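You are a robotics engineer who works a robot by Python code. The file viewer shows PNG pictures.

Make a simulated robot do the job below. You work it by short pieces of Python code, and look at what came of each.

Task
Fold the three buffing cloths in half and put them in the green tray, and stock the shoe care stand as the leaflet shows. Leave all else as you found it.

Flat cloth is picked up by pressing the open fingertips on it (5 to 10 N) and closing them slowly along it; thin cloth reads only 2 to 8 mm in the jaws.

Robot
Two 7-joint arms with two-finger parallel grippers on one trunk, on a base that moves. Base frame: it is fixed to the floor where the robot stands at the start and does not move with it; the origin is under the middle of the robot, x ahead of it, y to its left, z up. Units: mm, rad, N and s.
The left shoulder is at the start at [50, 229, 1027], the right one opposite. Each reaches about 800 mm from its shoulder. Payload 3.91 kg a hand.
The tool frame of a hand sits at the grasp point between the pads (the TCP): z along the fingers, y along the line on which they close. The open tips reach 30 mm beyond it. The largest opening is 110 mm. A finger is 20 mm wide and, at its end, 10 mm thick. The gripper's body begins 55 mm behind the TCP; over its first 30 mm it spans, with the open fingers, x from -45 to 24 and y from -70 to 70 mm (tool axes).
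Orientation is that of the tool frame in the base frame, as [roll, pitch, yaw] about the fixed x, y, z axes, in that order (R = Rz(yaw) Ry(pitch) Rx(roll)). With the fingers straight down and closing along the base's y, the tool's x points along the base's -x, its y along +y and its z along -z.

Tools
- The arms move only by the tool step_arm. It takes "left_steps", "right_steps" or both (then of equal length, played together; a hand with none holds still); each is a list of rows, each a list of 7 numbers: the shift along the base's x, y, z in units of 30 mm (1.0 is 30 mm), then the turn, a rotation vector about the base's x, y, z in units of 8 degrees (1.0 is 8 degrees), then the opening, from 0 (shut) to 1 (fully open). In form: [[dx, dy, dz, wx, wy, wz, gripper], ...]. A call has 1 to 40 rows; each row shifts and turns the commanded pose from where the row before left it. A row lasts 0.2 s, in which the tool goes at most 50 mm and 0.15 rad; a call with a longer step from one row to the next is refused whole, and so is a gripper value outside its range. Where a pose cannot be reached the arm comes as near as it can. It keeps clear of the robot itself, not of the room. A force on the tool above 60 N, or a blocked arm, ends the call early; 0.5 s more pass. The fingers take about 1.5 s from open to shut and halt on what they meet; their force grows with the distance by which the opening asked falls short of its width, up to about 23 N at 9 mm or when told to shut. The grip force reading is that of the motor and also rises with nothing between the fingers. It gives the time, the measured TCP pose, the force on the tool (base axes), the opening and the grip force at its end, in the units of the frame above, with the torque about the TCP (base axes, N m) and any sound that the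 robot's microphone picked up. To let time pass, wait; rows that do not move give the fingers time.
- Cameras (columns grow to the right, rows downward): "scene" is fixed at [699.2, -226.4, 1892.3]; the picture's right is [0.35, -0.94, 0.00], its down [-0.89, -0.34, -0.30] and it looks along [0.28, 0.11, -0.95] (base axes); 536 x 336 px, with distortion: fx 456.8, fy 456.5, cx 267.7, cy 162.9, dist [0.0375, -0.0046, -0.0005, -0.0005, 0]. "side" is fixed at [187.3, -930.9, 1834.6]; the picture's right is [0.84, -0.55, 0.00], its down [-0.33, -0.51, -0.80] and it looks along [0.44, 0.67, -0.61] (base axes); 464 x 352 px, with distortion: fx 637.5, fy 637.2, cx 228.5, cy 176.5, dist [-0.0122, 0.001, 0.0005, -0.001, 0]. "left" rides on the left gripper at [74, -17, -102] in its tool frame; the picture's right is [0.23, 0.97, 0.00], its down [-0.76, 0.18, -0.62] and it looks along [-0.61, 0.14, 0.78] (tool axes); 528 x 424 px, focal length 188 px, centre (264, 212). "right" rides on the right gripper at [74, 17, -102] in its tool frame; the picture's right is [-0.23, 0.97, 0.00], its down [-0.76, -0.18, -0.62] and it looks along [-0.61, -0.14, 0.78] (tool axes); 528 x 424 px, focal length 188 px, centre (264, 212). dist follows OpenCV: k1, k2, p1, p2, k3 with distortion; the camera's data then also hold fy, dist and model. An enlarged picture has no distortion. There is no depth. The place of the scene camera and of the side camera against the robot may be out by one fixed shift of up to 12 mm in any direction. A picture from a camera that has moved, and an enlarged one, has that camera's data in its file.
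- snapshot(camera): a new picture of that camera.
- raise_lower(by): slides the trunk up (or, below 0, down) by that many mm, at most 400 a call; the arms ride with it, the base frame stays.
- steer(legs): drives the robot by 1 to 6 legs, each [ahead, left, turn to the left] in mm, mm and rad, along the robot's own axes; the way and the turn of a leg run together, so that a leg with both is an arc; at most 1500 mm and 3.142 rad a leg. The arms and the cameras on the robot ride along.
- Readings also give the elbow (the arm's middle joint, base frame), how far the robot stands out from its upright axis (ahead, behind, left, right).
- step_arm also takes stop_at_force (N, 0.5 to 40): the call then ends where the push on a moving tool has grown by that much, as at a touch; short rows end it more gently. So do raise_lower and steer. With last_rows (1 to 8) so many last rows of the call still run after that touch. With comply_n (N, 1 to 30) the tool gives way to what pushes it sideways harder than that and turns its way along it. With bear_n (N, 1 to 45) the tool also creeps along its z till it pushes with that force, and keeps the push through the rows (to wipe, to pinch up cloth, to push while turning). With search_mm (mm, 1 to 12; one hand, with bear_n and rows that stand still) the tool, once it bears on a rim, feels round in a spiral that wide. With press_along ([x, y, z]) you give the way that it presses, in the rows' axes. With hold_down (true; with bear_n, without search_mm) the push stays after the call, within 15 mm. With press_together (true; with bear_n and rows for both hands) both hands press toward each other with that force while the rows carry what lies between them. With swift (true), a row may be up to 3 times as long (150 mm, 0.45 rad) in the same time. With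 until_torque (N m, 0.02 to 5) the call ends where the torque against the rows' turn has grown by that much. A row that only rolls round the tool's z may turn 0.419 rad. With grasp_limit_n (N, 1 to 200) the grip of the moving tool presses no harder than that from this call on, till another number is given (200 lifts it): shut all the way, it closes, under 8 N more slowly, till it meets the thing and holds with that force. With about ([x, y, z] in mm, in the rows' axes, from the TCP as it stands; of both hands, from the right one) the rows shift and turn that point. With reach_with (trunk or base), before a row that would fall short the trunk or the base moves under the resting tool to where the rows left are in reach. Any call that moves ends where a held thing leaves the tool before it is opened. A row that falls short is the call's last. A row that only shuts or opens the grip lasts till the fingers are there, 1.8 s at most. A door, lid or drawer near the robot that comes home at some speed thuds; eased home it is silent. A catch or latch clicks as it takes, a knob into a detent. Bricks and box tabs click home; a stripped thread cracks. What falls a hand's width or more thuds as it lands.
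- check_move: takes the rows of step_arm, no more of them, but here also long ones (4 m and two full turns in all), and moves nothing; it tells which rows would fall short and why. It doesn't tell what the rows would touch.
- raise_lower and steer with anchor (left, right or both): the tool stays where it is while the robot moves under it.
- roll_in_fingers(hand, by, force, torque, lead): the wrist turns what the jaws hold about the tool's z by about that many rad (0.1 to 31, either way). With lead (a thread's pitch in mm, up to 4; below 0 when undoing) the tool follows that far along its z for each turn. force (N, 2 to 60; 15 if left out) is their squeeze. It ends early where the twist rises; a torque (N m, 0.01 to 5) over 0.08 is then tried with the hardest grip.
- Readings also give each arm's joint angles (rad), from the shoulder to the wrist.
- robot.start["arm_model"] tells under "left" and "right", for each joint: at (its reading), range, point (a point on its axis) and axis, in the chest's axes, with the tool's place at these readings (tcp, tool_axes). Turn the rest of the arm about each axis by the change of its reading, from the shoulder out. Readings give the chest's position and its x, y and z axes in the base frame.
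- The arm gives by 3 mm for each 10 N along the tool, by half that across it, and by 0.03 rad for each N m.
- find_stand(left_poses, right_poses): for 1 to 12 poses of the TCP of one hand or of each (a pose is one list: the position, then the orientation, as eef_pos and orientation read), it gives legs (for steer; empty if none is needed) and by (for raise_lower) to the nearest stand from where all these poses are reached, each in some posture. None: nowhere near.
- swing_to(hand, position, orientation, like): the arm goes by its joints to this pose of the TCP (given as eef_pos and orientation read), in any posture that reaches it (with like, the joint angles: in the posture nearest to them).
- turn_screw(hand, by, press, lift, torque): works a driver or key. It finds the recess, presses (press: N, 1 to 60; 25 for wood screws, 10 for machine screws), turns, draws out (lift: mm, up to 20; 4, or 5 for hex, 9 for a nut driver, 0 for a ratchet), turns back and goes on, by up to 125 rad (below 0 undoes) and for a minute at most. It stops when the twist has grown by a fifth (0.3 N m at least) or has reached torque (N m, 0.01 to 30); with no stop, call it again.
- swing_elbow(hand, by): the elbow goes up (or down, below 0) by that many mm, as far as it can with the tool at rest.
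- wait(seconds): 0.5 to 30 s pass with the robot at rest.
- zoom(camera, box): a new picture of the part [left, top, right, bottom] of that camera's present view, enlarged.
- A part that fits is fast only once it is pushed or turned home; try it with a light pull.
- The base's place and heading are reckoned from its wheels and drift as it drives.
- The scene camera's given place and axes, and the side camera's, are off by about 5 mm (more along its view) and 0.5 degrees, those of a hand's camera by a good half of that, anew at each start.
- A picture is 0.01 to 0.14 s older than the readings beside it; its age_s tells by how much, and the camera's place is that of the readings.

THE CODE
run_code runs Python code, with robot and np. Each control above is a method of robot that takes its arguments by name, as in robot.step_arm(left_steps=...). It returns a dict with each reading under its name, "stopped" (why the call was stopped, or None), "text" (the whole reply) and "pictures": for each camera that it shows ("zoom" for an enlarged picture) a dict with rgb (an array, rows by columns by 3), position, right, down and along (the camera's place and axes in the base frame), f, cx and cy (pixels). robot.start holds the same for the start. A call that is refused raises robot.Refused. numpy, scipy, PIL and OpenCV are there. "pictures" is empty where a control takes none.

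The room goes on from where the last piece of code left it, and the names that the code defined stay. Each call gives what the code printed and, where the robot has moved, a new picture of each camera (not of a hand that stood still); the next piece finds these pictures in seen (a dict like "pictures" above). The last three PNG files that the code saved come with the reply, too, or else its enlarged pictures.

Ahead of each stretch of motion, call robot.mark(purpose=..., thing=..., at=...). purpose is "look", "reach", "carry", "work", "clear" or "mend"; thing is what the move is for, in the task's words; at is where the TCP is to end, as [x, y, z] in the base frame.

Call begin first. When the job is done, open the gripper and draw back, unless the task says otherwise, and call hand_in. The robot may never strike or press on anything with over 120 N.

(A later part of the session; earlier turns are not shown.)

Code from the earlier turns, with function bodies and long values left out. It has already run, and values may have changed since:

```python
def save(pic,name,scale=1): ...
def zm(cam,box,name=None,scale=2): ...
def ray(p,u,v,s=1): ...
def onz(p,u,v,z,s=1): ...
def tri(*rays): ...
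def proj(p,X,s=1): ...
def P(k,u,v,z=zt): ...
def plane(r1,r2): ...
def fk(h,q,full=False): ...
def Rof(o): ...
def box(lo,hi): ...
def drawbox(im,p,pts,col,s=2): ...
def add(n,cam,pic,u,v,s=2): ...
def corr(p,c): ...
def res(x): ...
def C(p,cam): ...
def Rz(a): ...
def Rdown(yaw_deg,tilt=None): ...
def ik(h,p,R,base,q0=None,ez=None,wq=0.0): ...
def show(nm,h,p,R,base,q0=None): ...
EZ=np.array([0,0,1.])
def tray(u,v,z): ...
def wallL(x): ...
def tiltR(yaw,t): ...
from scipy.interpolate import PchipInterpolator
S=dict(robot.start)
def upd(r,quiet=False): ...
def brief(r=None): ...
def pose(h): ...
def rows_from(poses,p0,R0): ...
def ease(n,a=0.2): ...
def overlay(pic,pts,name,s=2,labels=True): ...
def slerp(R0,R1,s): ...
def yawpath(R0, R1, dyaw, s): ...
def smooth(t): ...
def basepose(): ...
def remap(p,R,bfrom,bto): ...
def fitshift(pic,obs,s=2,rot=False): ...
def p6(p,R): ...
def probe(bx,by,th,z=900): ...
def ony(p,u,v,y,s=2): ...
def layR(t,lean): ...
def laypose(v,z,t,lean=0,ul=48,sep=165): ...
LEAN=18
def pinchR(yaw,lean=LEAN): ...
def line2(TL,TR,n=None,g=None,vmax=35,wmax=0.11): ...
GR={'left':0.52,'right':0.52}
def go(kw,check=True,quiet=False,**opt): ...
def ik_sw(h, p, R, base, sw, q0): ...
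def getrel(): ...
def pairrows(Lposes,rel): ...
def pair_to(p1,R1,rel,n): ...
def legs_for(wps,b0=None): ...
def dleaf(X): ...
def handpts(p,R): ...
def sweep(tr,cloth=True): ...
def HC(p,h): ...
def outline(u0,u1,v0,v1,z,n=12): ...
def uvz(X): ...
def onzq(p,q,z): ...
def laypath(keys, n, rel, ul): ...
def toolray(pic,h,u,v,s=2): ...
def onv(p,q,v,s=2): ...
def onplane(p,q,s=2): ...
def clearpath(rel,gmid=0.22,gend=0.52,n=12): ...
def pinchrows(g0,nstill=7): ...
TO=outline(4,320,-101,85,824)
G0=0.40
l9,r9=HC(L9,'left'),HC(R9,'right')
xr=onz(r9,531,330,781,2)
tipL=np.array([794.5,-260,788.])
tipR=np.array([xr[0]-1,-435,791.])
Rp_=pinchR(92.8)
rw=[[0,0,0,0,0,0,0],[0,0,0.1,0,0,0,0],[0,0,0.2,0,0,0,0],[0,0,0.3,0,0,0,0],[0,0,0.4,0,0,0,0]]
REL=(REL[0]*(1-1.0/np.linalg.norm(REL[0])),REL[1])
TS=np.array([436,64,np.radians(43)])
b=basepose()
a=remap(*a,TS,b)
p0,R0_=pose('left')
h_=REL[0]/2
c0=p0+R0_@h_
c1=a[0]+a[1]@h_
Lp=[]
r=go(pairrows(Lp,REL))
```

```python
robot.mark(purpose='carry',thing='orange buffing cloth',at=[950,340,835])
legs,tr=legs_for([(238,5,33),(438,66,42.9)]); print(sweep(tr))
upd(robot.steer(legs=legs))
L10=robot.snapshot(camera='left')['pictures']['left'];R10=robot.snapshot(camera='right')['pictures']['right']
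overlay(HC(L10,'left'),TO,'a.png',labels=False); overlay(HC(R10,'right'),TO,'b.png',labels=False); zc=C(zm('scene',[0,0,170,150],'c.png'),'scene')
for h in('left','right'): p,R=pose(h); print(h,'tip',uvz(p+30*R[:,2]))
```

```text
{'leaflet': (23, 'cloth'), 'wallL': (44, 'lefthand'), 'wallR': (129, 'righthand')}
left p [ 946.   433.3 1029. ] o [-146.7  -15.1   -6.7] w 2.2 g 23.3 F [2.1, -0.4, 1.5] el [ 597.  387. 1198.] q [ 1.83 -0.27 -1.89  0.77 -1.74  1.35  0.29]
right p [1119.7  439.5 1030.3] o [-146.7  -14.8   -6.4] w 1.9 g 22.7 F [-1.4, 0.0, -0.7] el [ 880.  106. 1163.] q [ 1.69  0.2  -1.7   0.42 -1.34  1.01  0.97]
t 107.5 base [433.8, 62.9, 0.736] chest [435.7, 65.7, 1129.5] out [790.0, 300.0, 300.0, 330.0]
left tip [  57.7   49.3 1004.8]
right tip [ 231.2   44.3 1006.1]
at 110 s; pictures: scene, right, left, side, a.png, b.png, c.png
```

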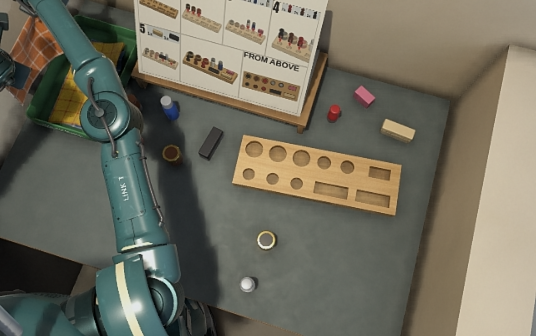

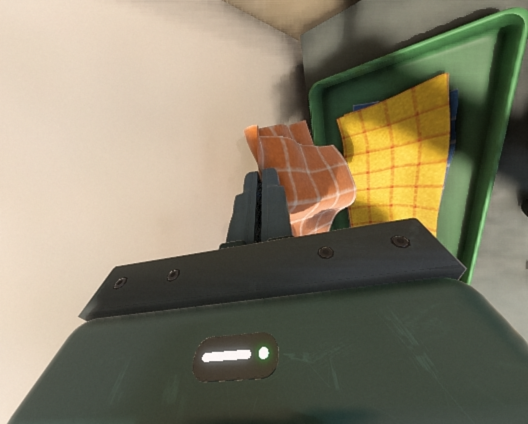

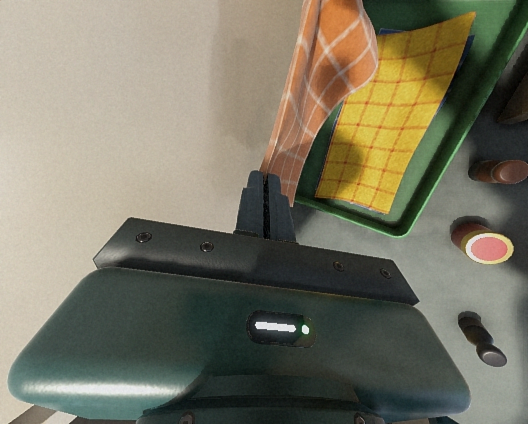

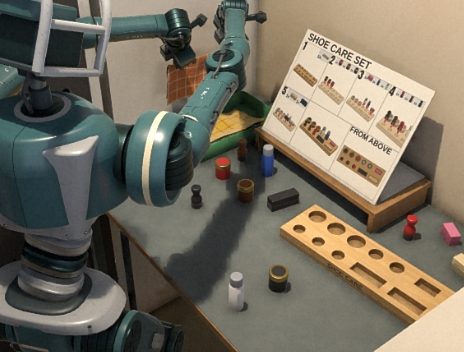

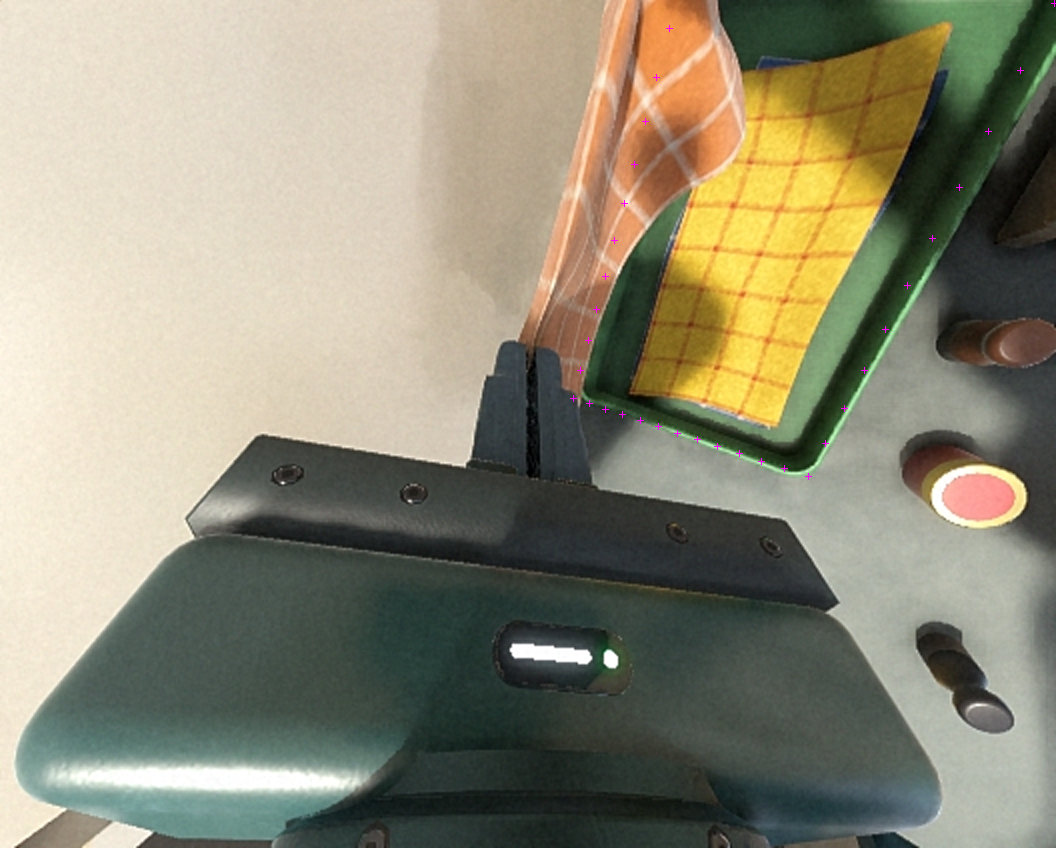

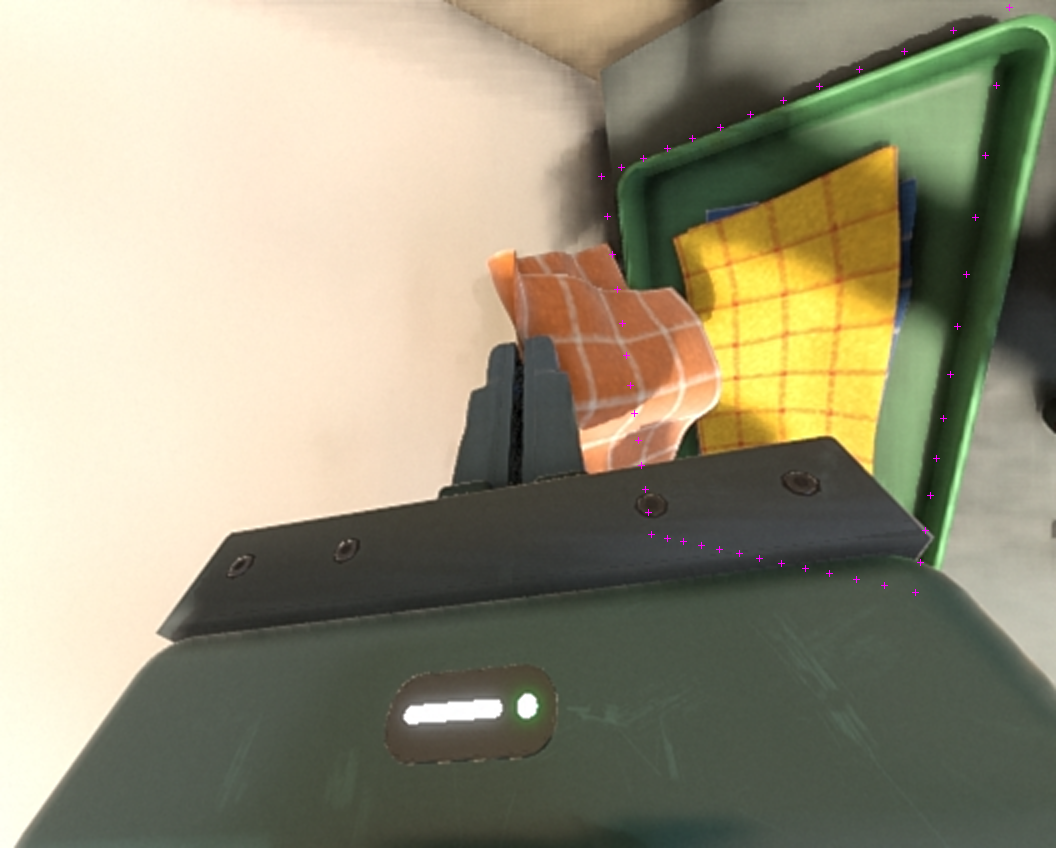

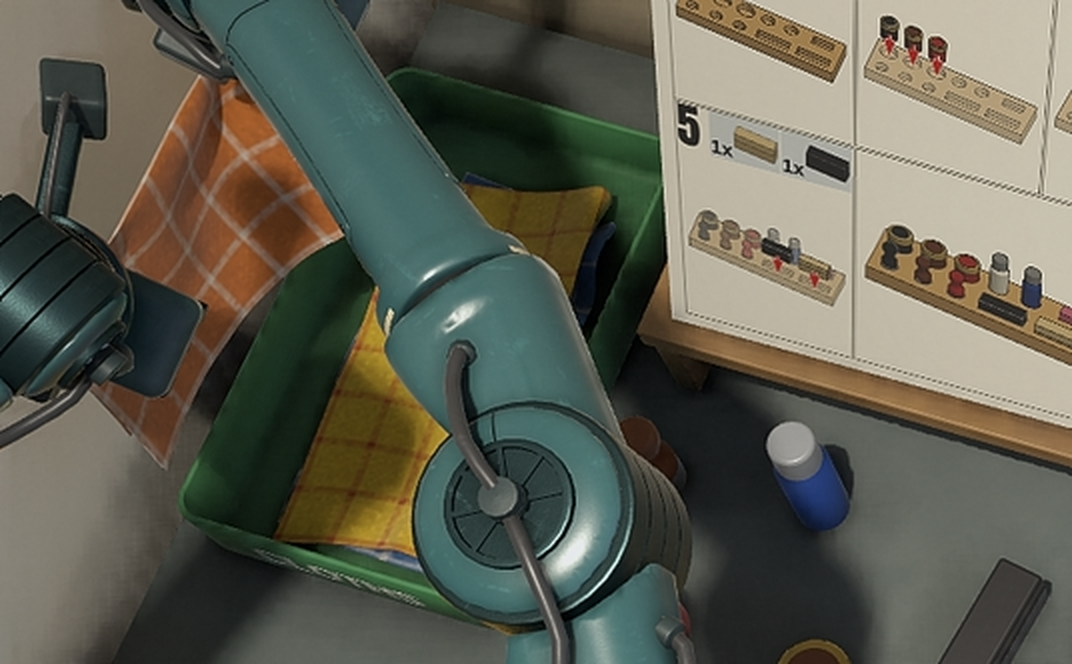

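```python
l10,r10=HC(L10,'left'),HC(R10,'right')
print('rim',[onzq(l10,q,824) for q in[(584,390),(820,455),(1054,30),(700,440)]],[onzq(r10,q,824) for q in[(618,195),(1054,60),(935,560)]])
print('edge',[onzq(l10,q,893) for q in[(578,400),(600,310),(630,250),(700,180),(745,130),(720,30)]],[onzq(r10,q,893) for q in[(607,245),(672,288),(721,385)]])
p,R=pose('left'); z0=(p+30*R[:,2])[2]
keys=[(49,z0,32),(45,950,32),(43,912,31),(15,899,26),(-12,884,21),(-30,862,17)]
go(pairrows(laypath(keys,20,REL,57),REL))
zm('left',[180,0,440,230],'a.png');zm('right',[110,20,370,250],'b.png');
```

```text
rim [array([ 14.1,  76.8, 824. ]), array([  21.4, -101.3,  824. ]), array([ 256.6, -106.1,  824. ]), array([  4.3, -25.9, 824. ])] [array([304.3,  74.4, 824. ]), array([ 295.6, -116.1,  824. ]), array([  33.9, -107.8,  824. ])]
edge [array([ 21.8,  59. , 893. ]), array([ 83.6,  60.2, 893. ]), array([121.2,  51.5, 893. ]), array([160.8,  24.1, 893. ]), array([184.3,  10. , 893. ]), array([226. ,  36.9, 893. ])] [array([270.7,  56.6, 893. ]), array([240.1,  22.2, 893. ]), array([182.6,   0.2, 893. ])]
left p [950.5 359.9 889.9] o [-162.   -17.4   -1.8] w 2.2 g 22.9 F [0.7, -0.3, 1.6] el [ 610.  378. 1124.] q [ 1.57 -0.32 -1.9   0.77 -1.75  1.18  0.47]
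right p [1123.   368.8  891.4] o [-162.1  -17.1   -1.6] w 1.9 g 22.7 F [-0.5, 0.1, -0.4] el [ 907.   64. 1118.] q [ 1.55  0.35 -1.85  0.69 -1.49  0.96  1.09]
t 114.6 base [434.3, 63.1, 0.736] chest [436.0, 65.7, 1129.5] out [740.0, 300.0, 300.0, 380.0]
  >> ["left joints allow a turn about the tool's z of: [3.316, -2.618]", "right joints allow a turn about the tool's z of: [1.92, -4.014]"]
at 115 s; pictures: scene, right, left, side, a.png, b.png
```

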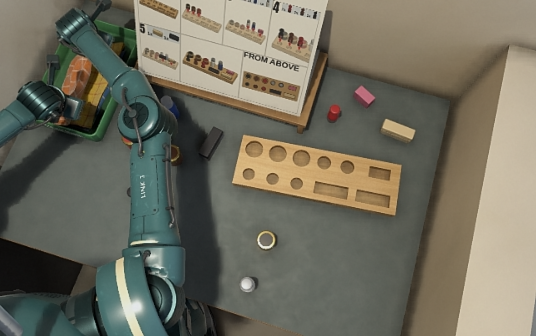

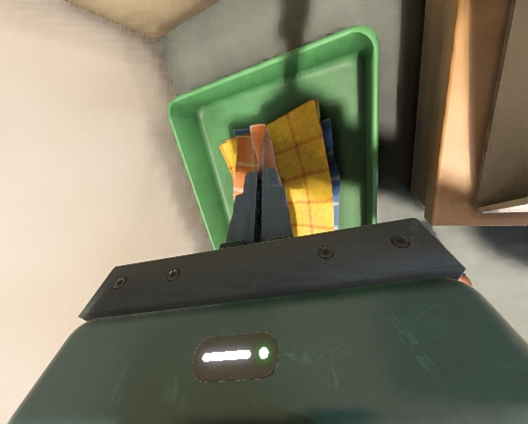

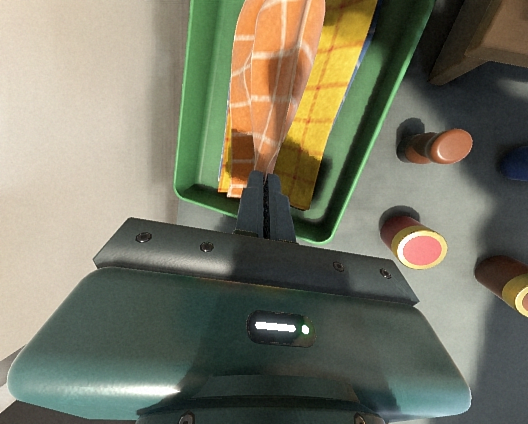

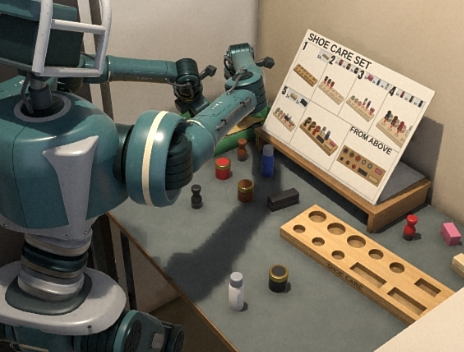

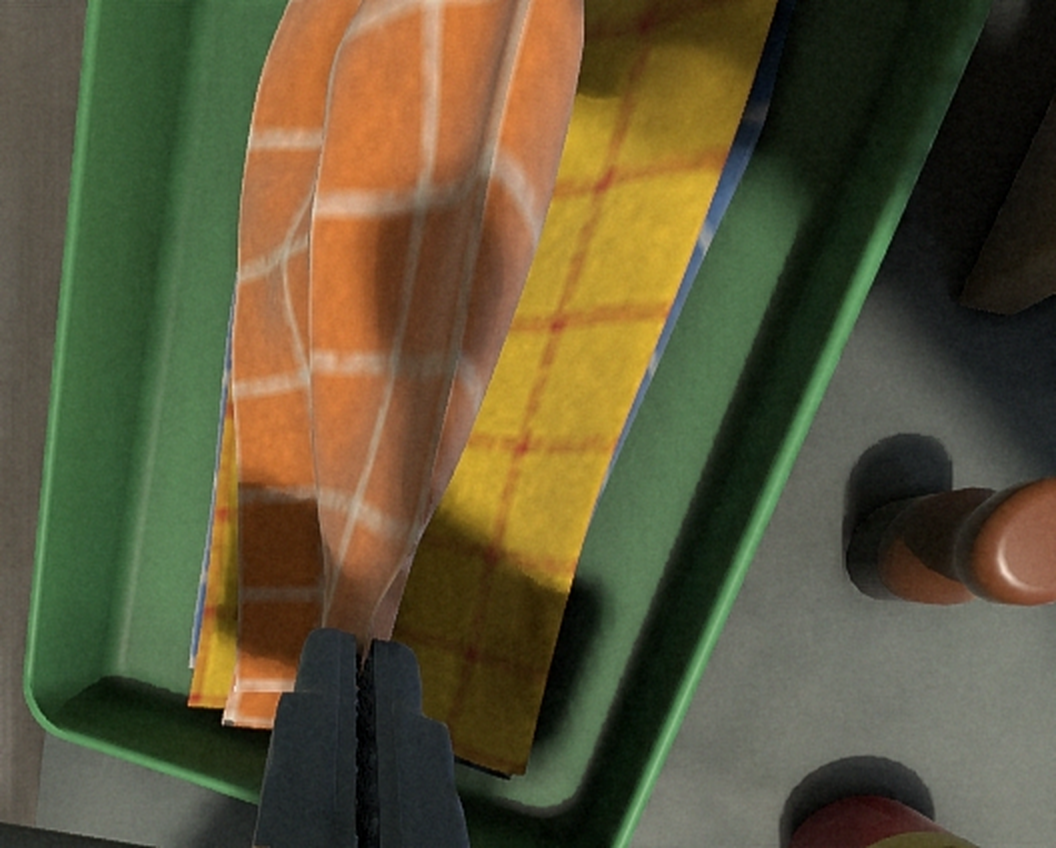

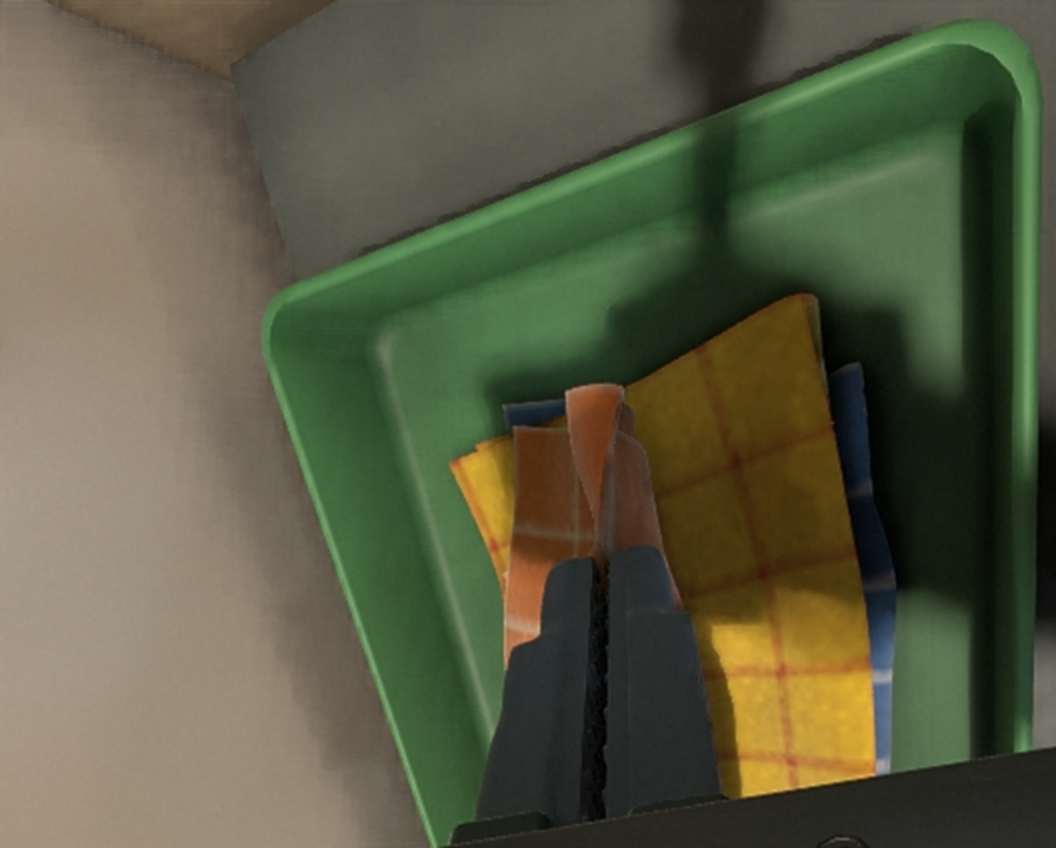

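```python
p,R=pose('left'); t0=uvz(p+30*R[:,2]); print(t0)
def finish(vend):
    keys=[(t0[1],t0[2],17),(-52,848,11),(vend+4,829,6),(vend,815,3)]
    return pairrows(laypath(keys,10,REL,57),REL)
for vend in(-72,-69,-66):
    kw=finish(vend); t=robot.check_move(**kw)['text']; print(vend,t)
    if 'every row is in reach' in t: go(kw,check=False); break
zm('left',[120,0,380,230],'a.png');zm('right',[110,20,370,250],'b.png');
```

```text
[ 57.5 -30.9 862.7]
-72 every row is in reach
left p [953.  325.4 843.6] o [-177.   -17.6    2.7] w 2.2 g 22.4 F [0.7, 0.0, 1.8] el [ 608.  373. 1088.] q [ 1.44 -0.33 -1.81  0.68 -1.66  1.08  0.39]
right p [1125.3  335.4  847.7] o [-176.5  -17.6    2.6] w 1.9 g 22.1 F [-0.6, 0.0, -0.3] el [ 893.   88. 1099.] q [ 1.49  0.26 -1.92  0.54 -1.52  1.1   1.02]
t 117.0 base [434.3, 63.1, 0.736] chest [436.1, 65.8, 1129.6] out [730.0, 300.0, 300.0, 360.0]
  >> ["left joints allow a turn about the tool's z of: [3.316, -2.618]", "right joints allow a turn about the tool's z of: [1.92, -4.014]"]
at 118 s; pictures: scene, right, left, side, a.png, b.png
```

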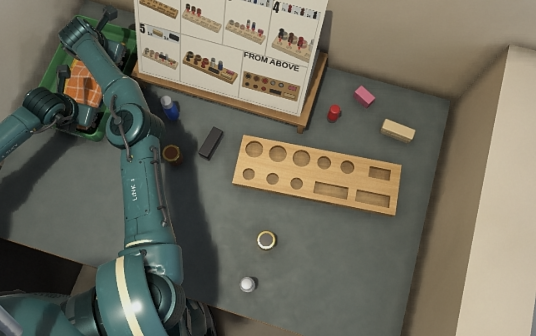

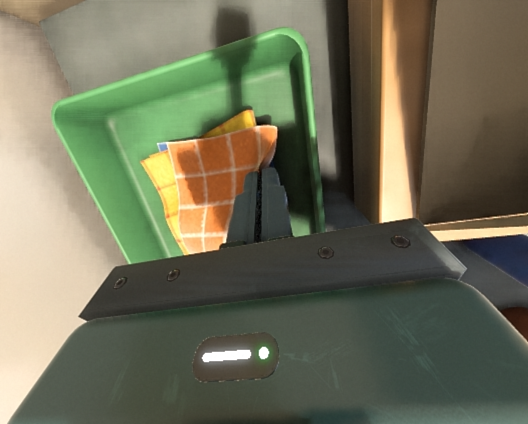

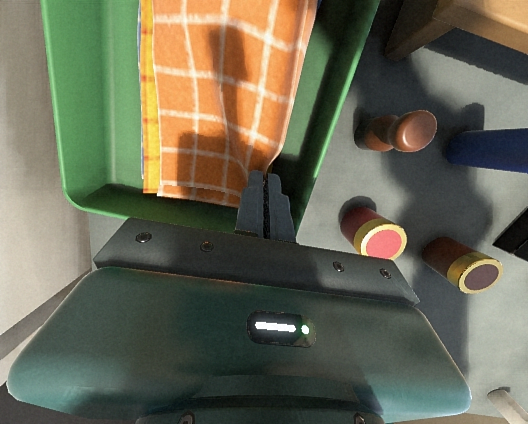

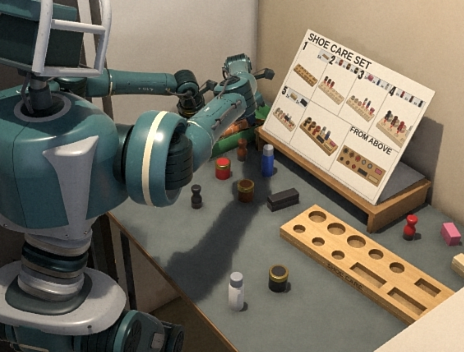

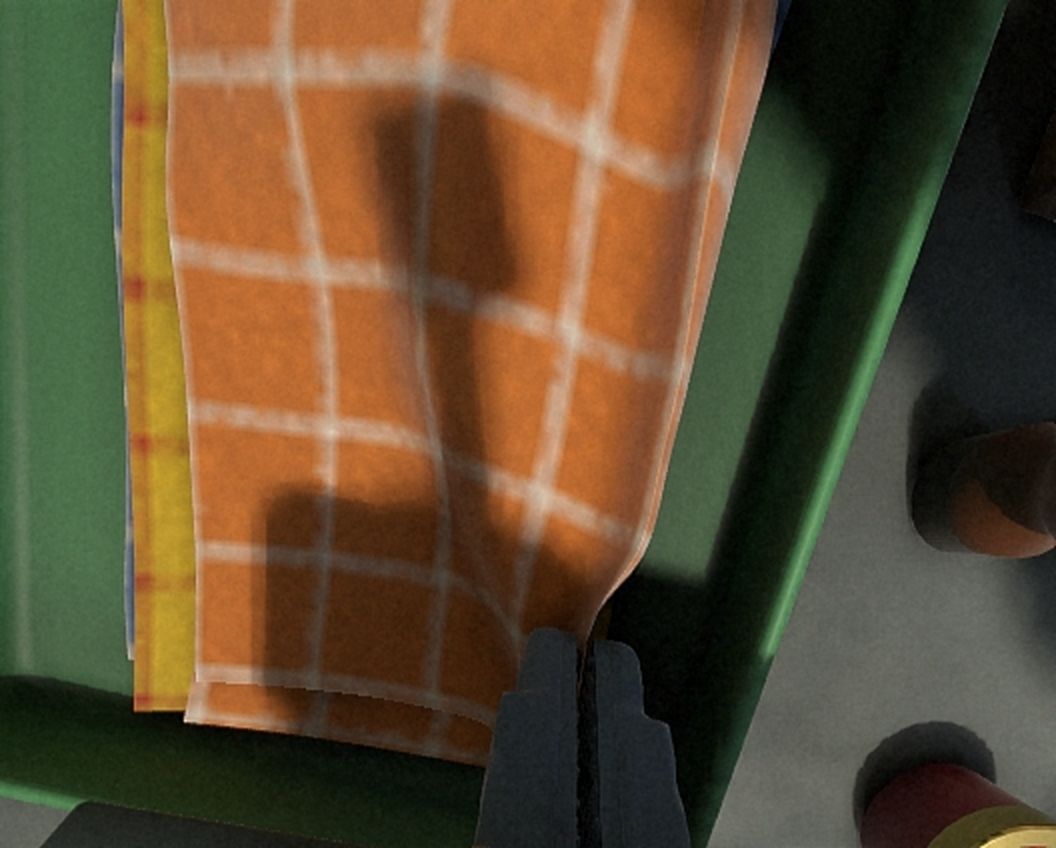

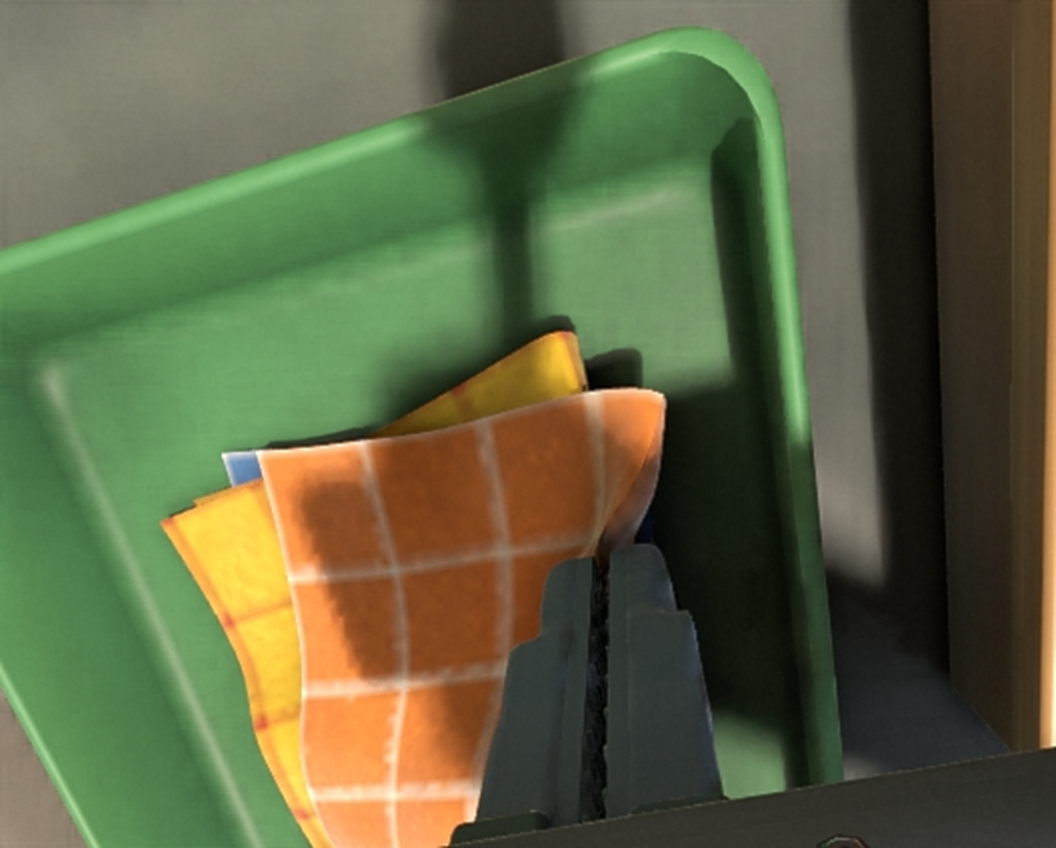

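```python
robot.mark(purpose='clear',thing='orange buffing cloth',at=[935,425,950])
p0,R0_=pose('left'); t0=uvz(p0+30*R0_[:,2]); out=[]
for dz_,g in[(1,0.1),(3,0.19),(6,0.19),(13,0.19)]: out.append((p0+dz_*EZ,R0_,g))
K=np.array([[t0[0],t0[1],t0[2]+13,3],[t0[0],t0[1]+5,860,5],[45,-25,910,10],[35,10,945,14]]); d=np.r_[0,np.cumsum(np.linalg.norm(np.diff(K[:,:3],axis=0),axis=1))]; f=PchipInterpolator(d/d[-1],K)
for s_ in ease(8,0.2):
    u,v,z,t=f(s_); R=layR(t,LEAN); out.append((tray(u,v,z)-30*R[:,2],R,0.19+0.36*smooth((s_-0.3)/0.6)))
go(pairrows(out,REL))
save(robot.snapshot(camera='left')['pictures']['left'],'a.png',2); save(robot.snapshot(camera='right')['pictures']['right'],'b.png',2)
legs,tr=legs_for([(272,18,43)]); print(legs,sweep(tr,False))
```

```text
left p [924.7 401.  972.8] o [-165.4  -17.6   -0.9] w 60.2 g 0.0 F [1.0, -0.1, 1.4] el [ 579.  432. 1173.] q [ 1.73 -0.11 -1.78  0.98 -1.66  1.27  0.42]
right p [1097.4  409.3  975.1] o [-165.3  -17.2   -0.6] w 61.0 g 0.1 F [-0.4, 0.1, -0.4] el [ 880.  109. 1155.] q [ 1.67  0.18 -1.82  0.53 -1.47  1.17  1.07]
t 120.8 base [434.3, 63.1, 0.736] chest [436.1, 65.7, 1129.5] out [760.0, 300.0, 300.0, 330.0]
  >> ["left joints allow a turn about the tool's z of: [3.316, -2.618]", "right joints allow a turn about the tool's z of: [1.92, -4.014]"]
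[[-153.0172436019616, 76.09329625635789, 0.012272931719965574]] {'leaflet': (91, 'righthand'), 'wallL': (6, 'leftelbow'), 'wallR': (825, 'righthand')}
at 121 s; pictures: scene, right, left, side, a.png, b.png
```

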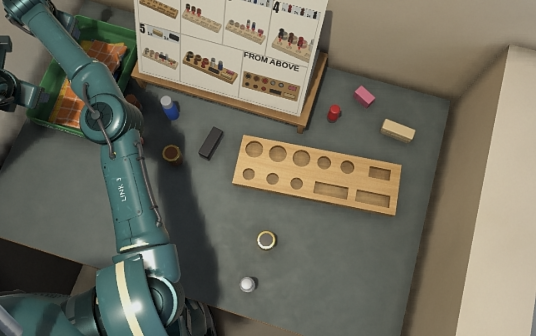

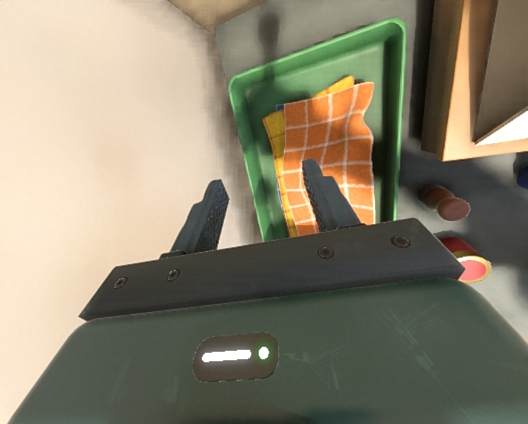

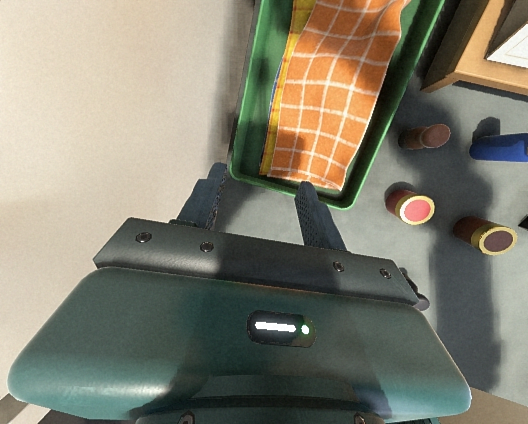

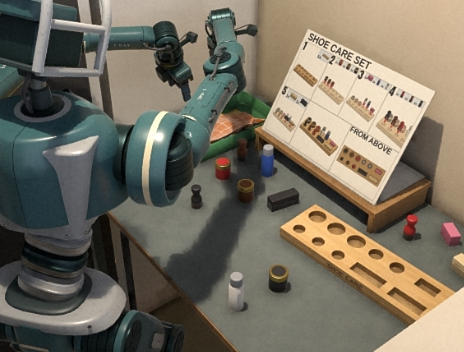

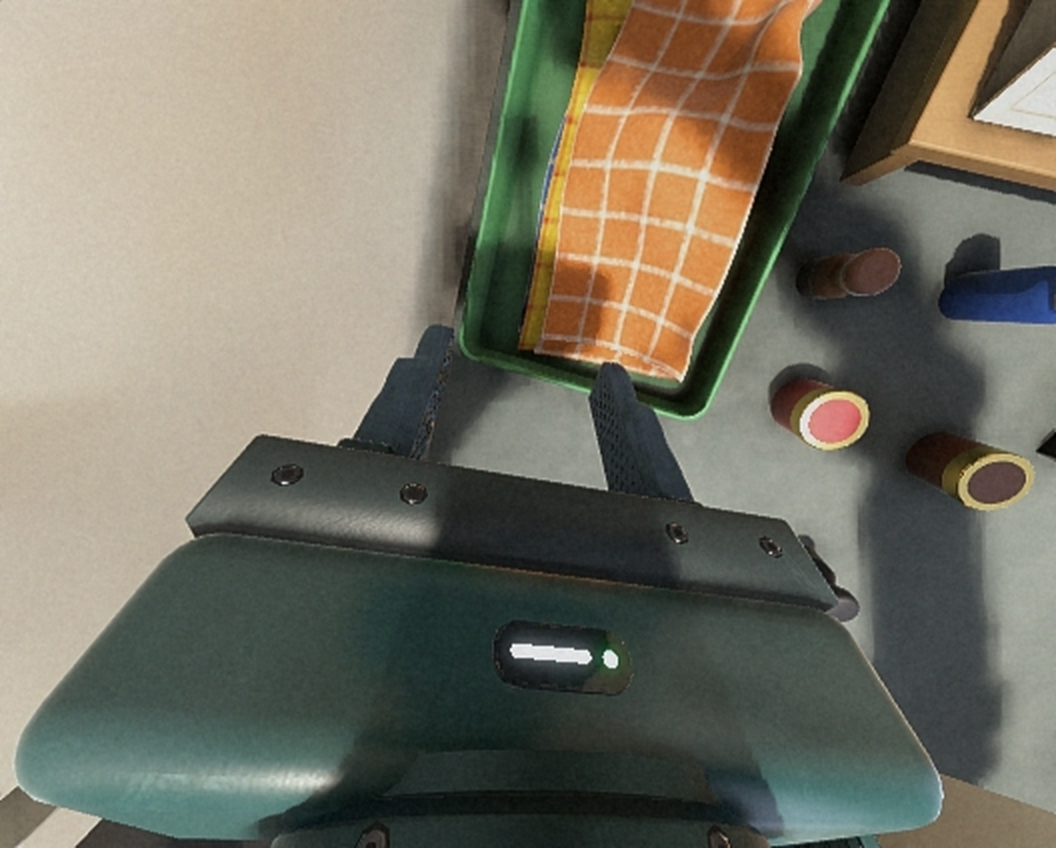

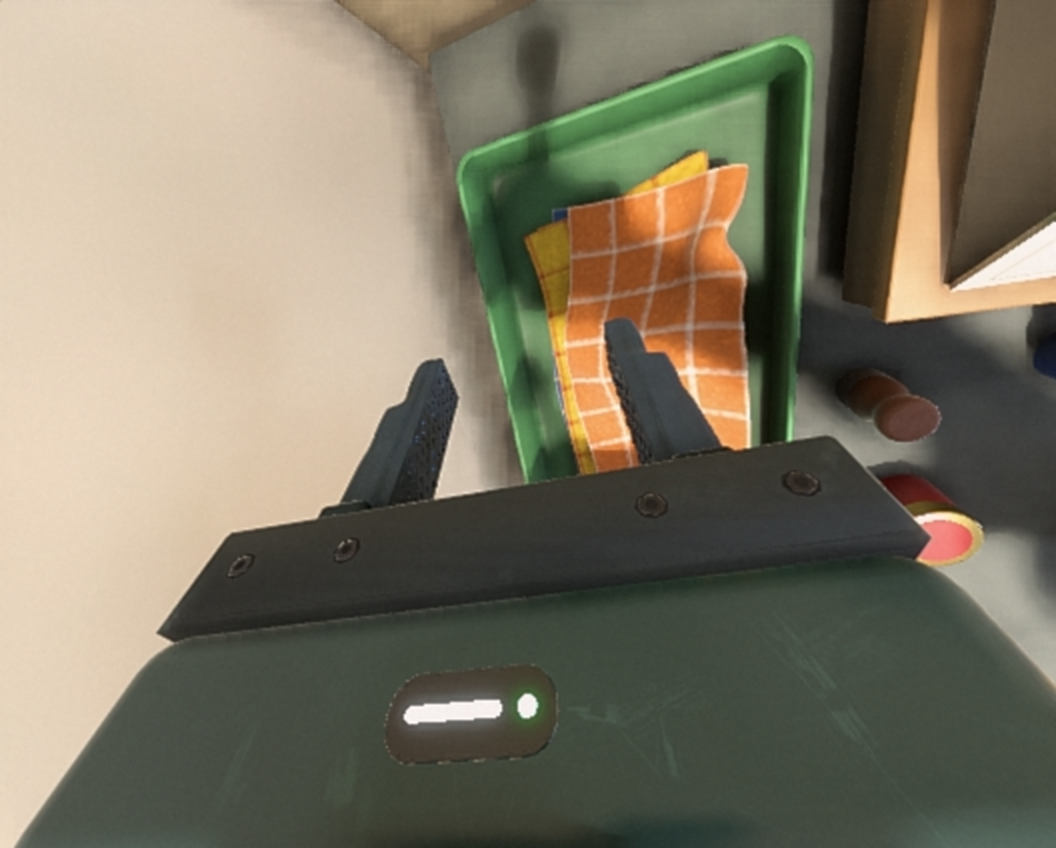

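```python
robot.mark(purpose='reach',thing='black polish tin',at=[817,-186,833])
legs,tr=legs_for([(275,8,42)]); upd(robot.steer(legs=legs))
zm('side',[170,90,275,165],'a.png'); zm('scene',[25,15,145,145],'b.png');
```

```text
left p [764.5 340.2 972.6] o [-165.4  -17.5   -1.2] w 60.2 g 0.0 F [0.9, -0.1, 1.7] el [ 420.  374. 1173.] q [ 1.73 -0.11 -1.78  0.98 -1.66  1.27  0.42]
right p [937.8 347.3 974.5] o [-165.3  -17.2   -1. ] w 61.0 g 0.0 F [0.0, -0.1, -0.3] el [ 717.   49. 1154.] q [ 1.67  0.18 -1.82  0.52 -1.47  1.17  1.06]
t 122.6 base [273.9, 7.6, 0.733] chest [273.5, 8.4, 1129.6] out [760.0, 300.0, 300.0, 330.0]
at 123 s; pictures: scene, right, left, side, a.png, b.png
```

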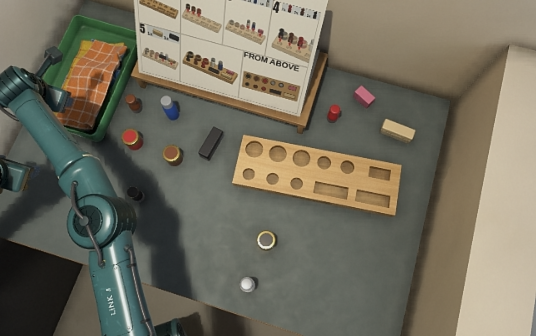

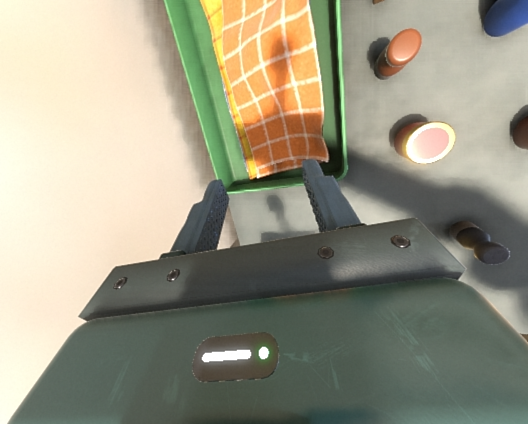

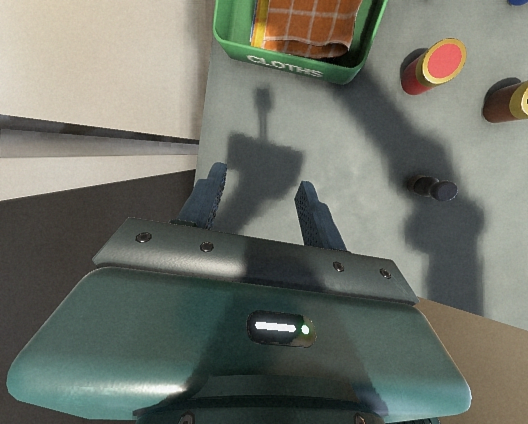

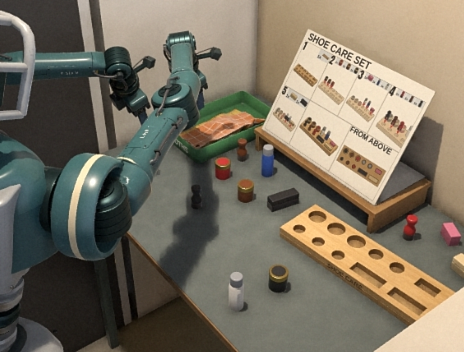

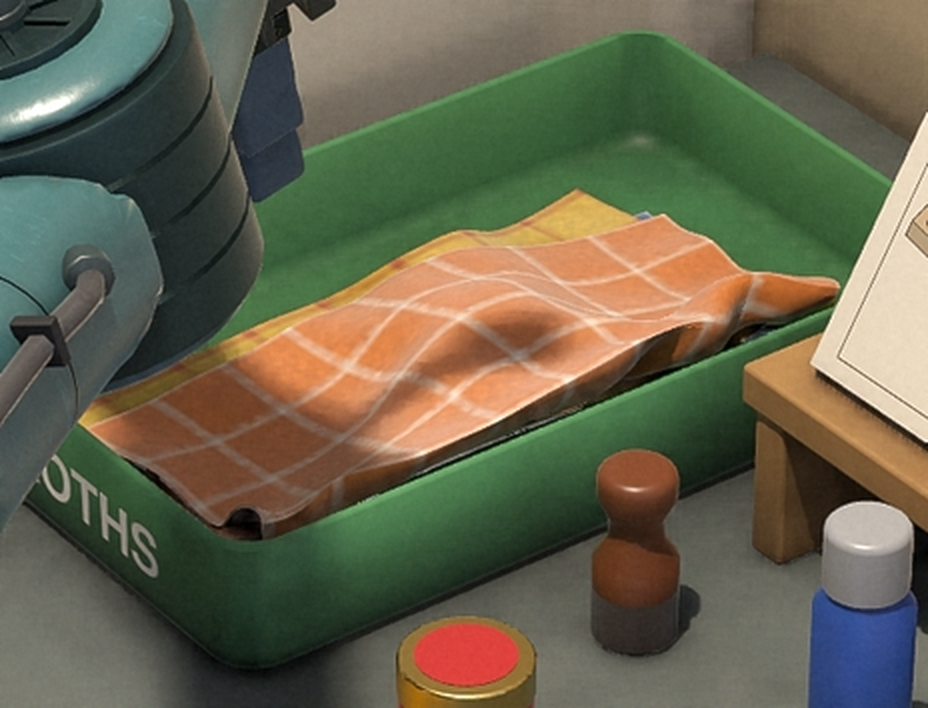

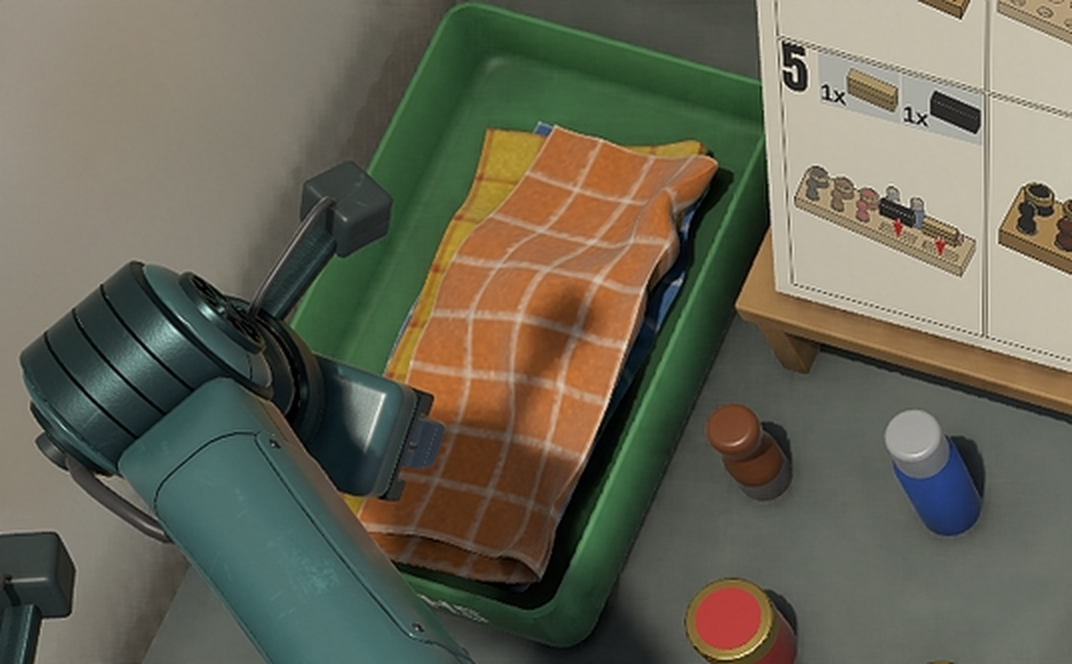

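```python
za=C(zm('side',[170,90,275,165]),'side'); zb=C(zm('scene',[25,15,145,145]),'scene')
for nm,a,b_ in[('far free corner',(666,213),(553,125)),('far fold corner',(838,285),(718,162)),('yel far',(579,190),(486,128)),('g21',(638,272),(578,191)),('hump',(468,328),(523,318)),('g',(518,356),(574,328)),('g',(430,378),(514,379)),('near fold',(265,533),(541,582))]:
    X,e=tri(ray(za,*a,2),ray(zb,*b_,2)); print(nm,uvz(X),e)
zm('left',[230,0,390,100],'a.png'); zm('right',[180,0,360,200],'b.png'); zm('side',[205,100,265,145],'c.png');
```

```text
far free corner [271.8  35.9 784.5] [1.0, 1.0]
far fold corner [263.1 -69.5 811.5] [0.4, 0.4]
yel far [261.6  72.5 779.7] [0.8, 0.8]
g21 [236.6   5.9 788.3] [0.1, 0.1]
hump [155.2  -3.9 801.8] [0.7, 0.7]
g [155.7 -32.3 805.2] [0.2, 0.2]
g [125.9 -14.9 799.6] [4.8, 4.8]
near fold [ 21.3 -76.  813.9] [0.5, 0.5]
at 123 s; pictures: a.png, b.png, c.png
```

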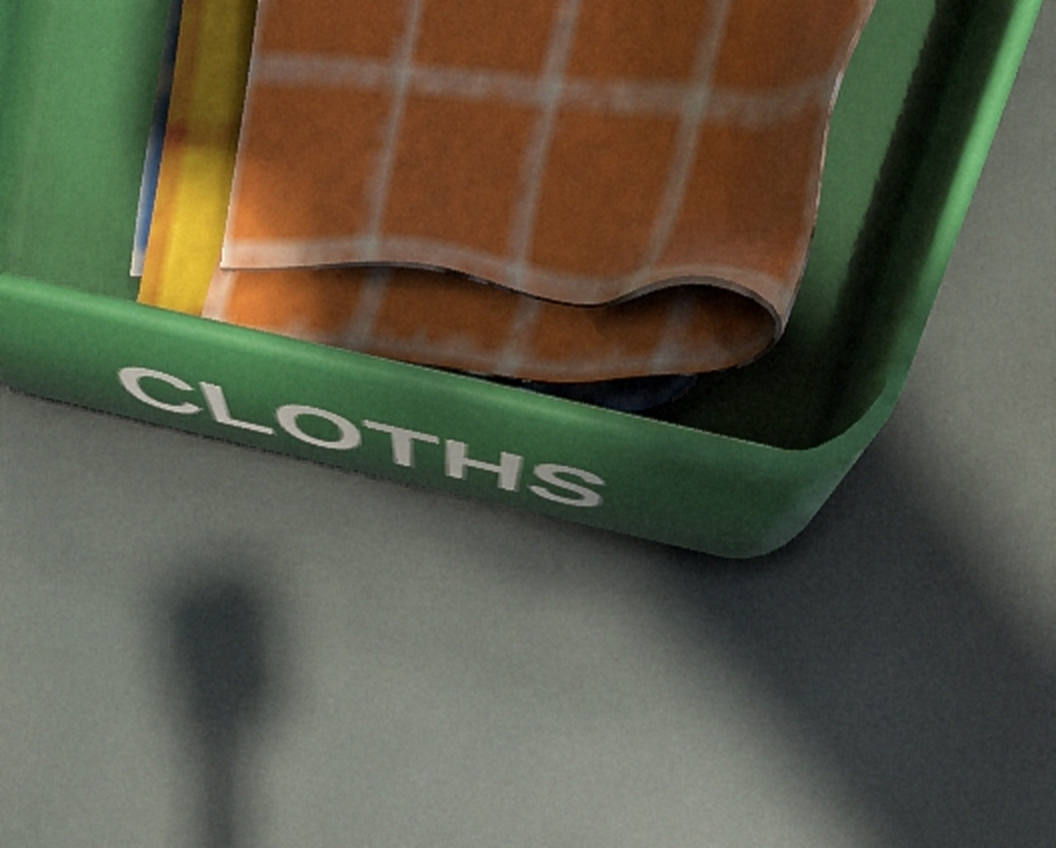

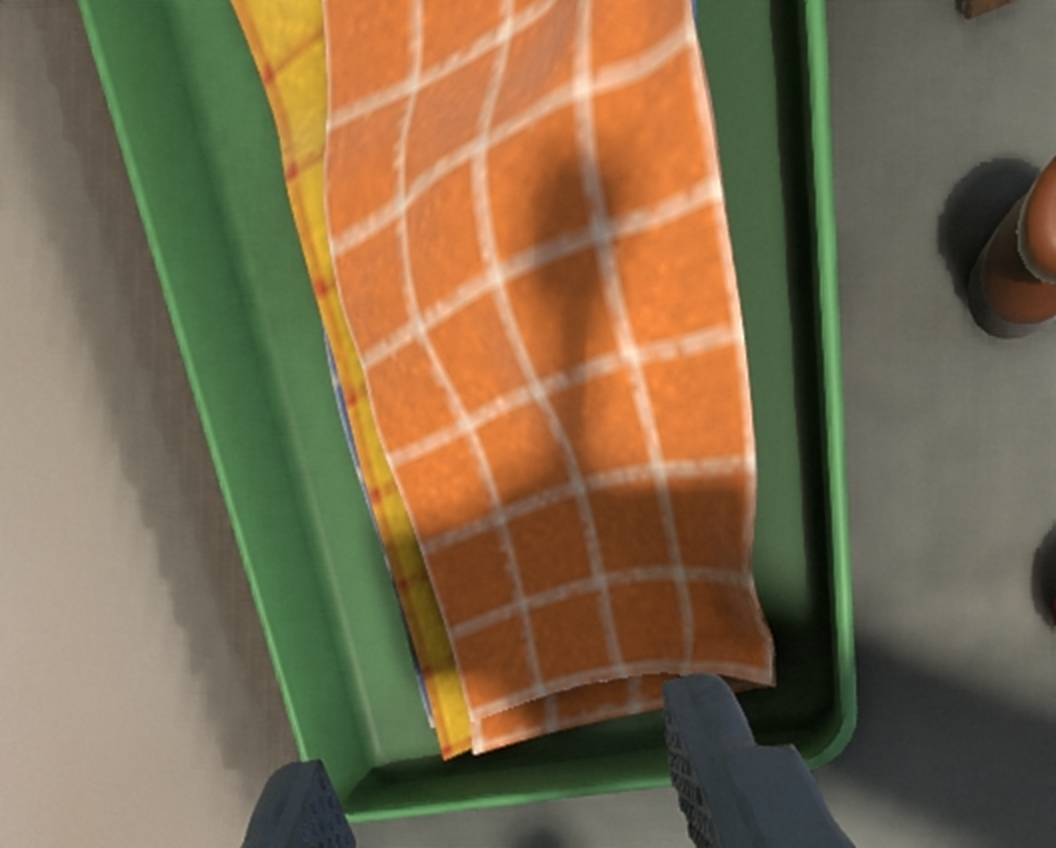

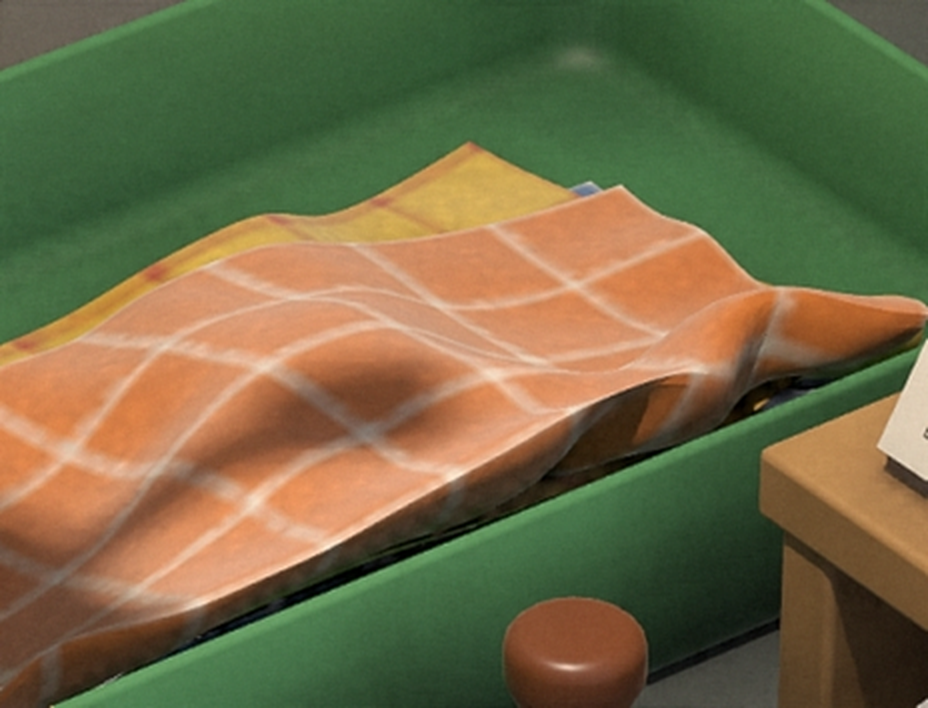

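```python
def yaw_of(R): return np.degrees(np.arctan2(-R[1,0],-R[0,0]))
def traj(h,wps,R1,dyaw,g1,rs=(0,1),gs=(0,1),v=36,w=0.125,nmin=3):
    """smooth path through wps (TCP points), turning by dyaw about z to R1 between the fractions rs"""
    p0,R0=pose(h); K=np.array([p0]+[np.array(x,float) for x in wps])
    d=np.r_[0,np.cumsum(np.linalg.norm(np.diff(K,axis=0),axis=1)+1e-6)]
    f=PchipInterpolator(d/d[-1],K); g0=GR[h]
    for n in range(nmin,41):
        P=[(f(s_),yawpath(R0,R1,dyaw,np.clip((s_-rs[0])/(rs[1]-rs[0]),0,1)),g0+(g1-g0)*smooth((s_-gs[0])/(gs[1]-gs[0]))) for s_ in ease(n,0.22)]
        rows=rows_from(P,p0,R0); A=np.array(rows)
        if np.linalg.norm(A[:,:3],axis=1).max()*30<=v and np.linalg.norm(A[:,3:6],axis=1).max()*np.radians(8)<=w: break
    return {h+'_steps':rows}
YAW=[-180.0]
def mv(wps,yaw,g,R=None,quiet=True,**k):
    opt={x:k.pop(x) for x in list(k) if x in('stop_at_force','grasp_limit_n','check')}
    R=Rdown(yaw) if R is None else R
    r=go(traj('right',wps,R,yaw-YAW[0],g,**k),quiet=True,**opt)
    if r is not None:
        YAW[0]=yaw; rb(r)
    return r
def rb(r=None):
    if r is not None and r.get('stopped'): print('STOPPED:',r['stopped'])
    h='right'; print('R p',np.array(S[h+'_eef_pos']),'o',np.degrees(S[h+'_orientation']).round(1),'w',S[h+'_width'],'g',S[h+'_grip_force'],'F',S[h+'_ft_force'],'el',np.round(S[h+'_elbow']),'q',np.array(S[h+'_joint angles']),'t',S['time_s'])
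    if r is not None:
        ex=[l for l in r['text'].split('\n') if not l.startswith(('left','right_','right joints','time_s','trunk travel','robot x','stands out','chest'))]
        if ex: print('  >>',ex)
print(yaw_of(pose('right')[1]))
r=mv([(900,100,975),(817,-186,900)],-81,0.58,rs=(0.15,1))
```

```text
178.96867596876453
R p [ 817.3 -186.2  899.9] o [-179.9    0.    99. ] w 63.8 g 0.0 F [-0.4, -0.3, -0.1] el [ 609. -402. 1102.] q [ 1.84  1.89 -1.91  2.01 -1.68  1.54 -0.86] t 127.6
at 128 s; pictures: scene, right, side
```

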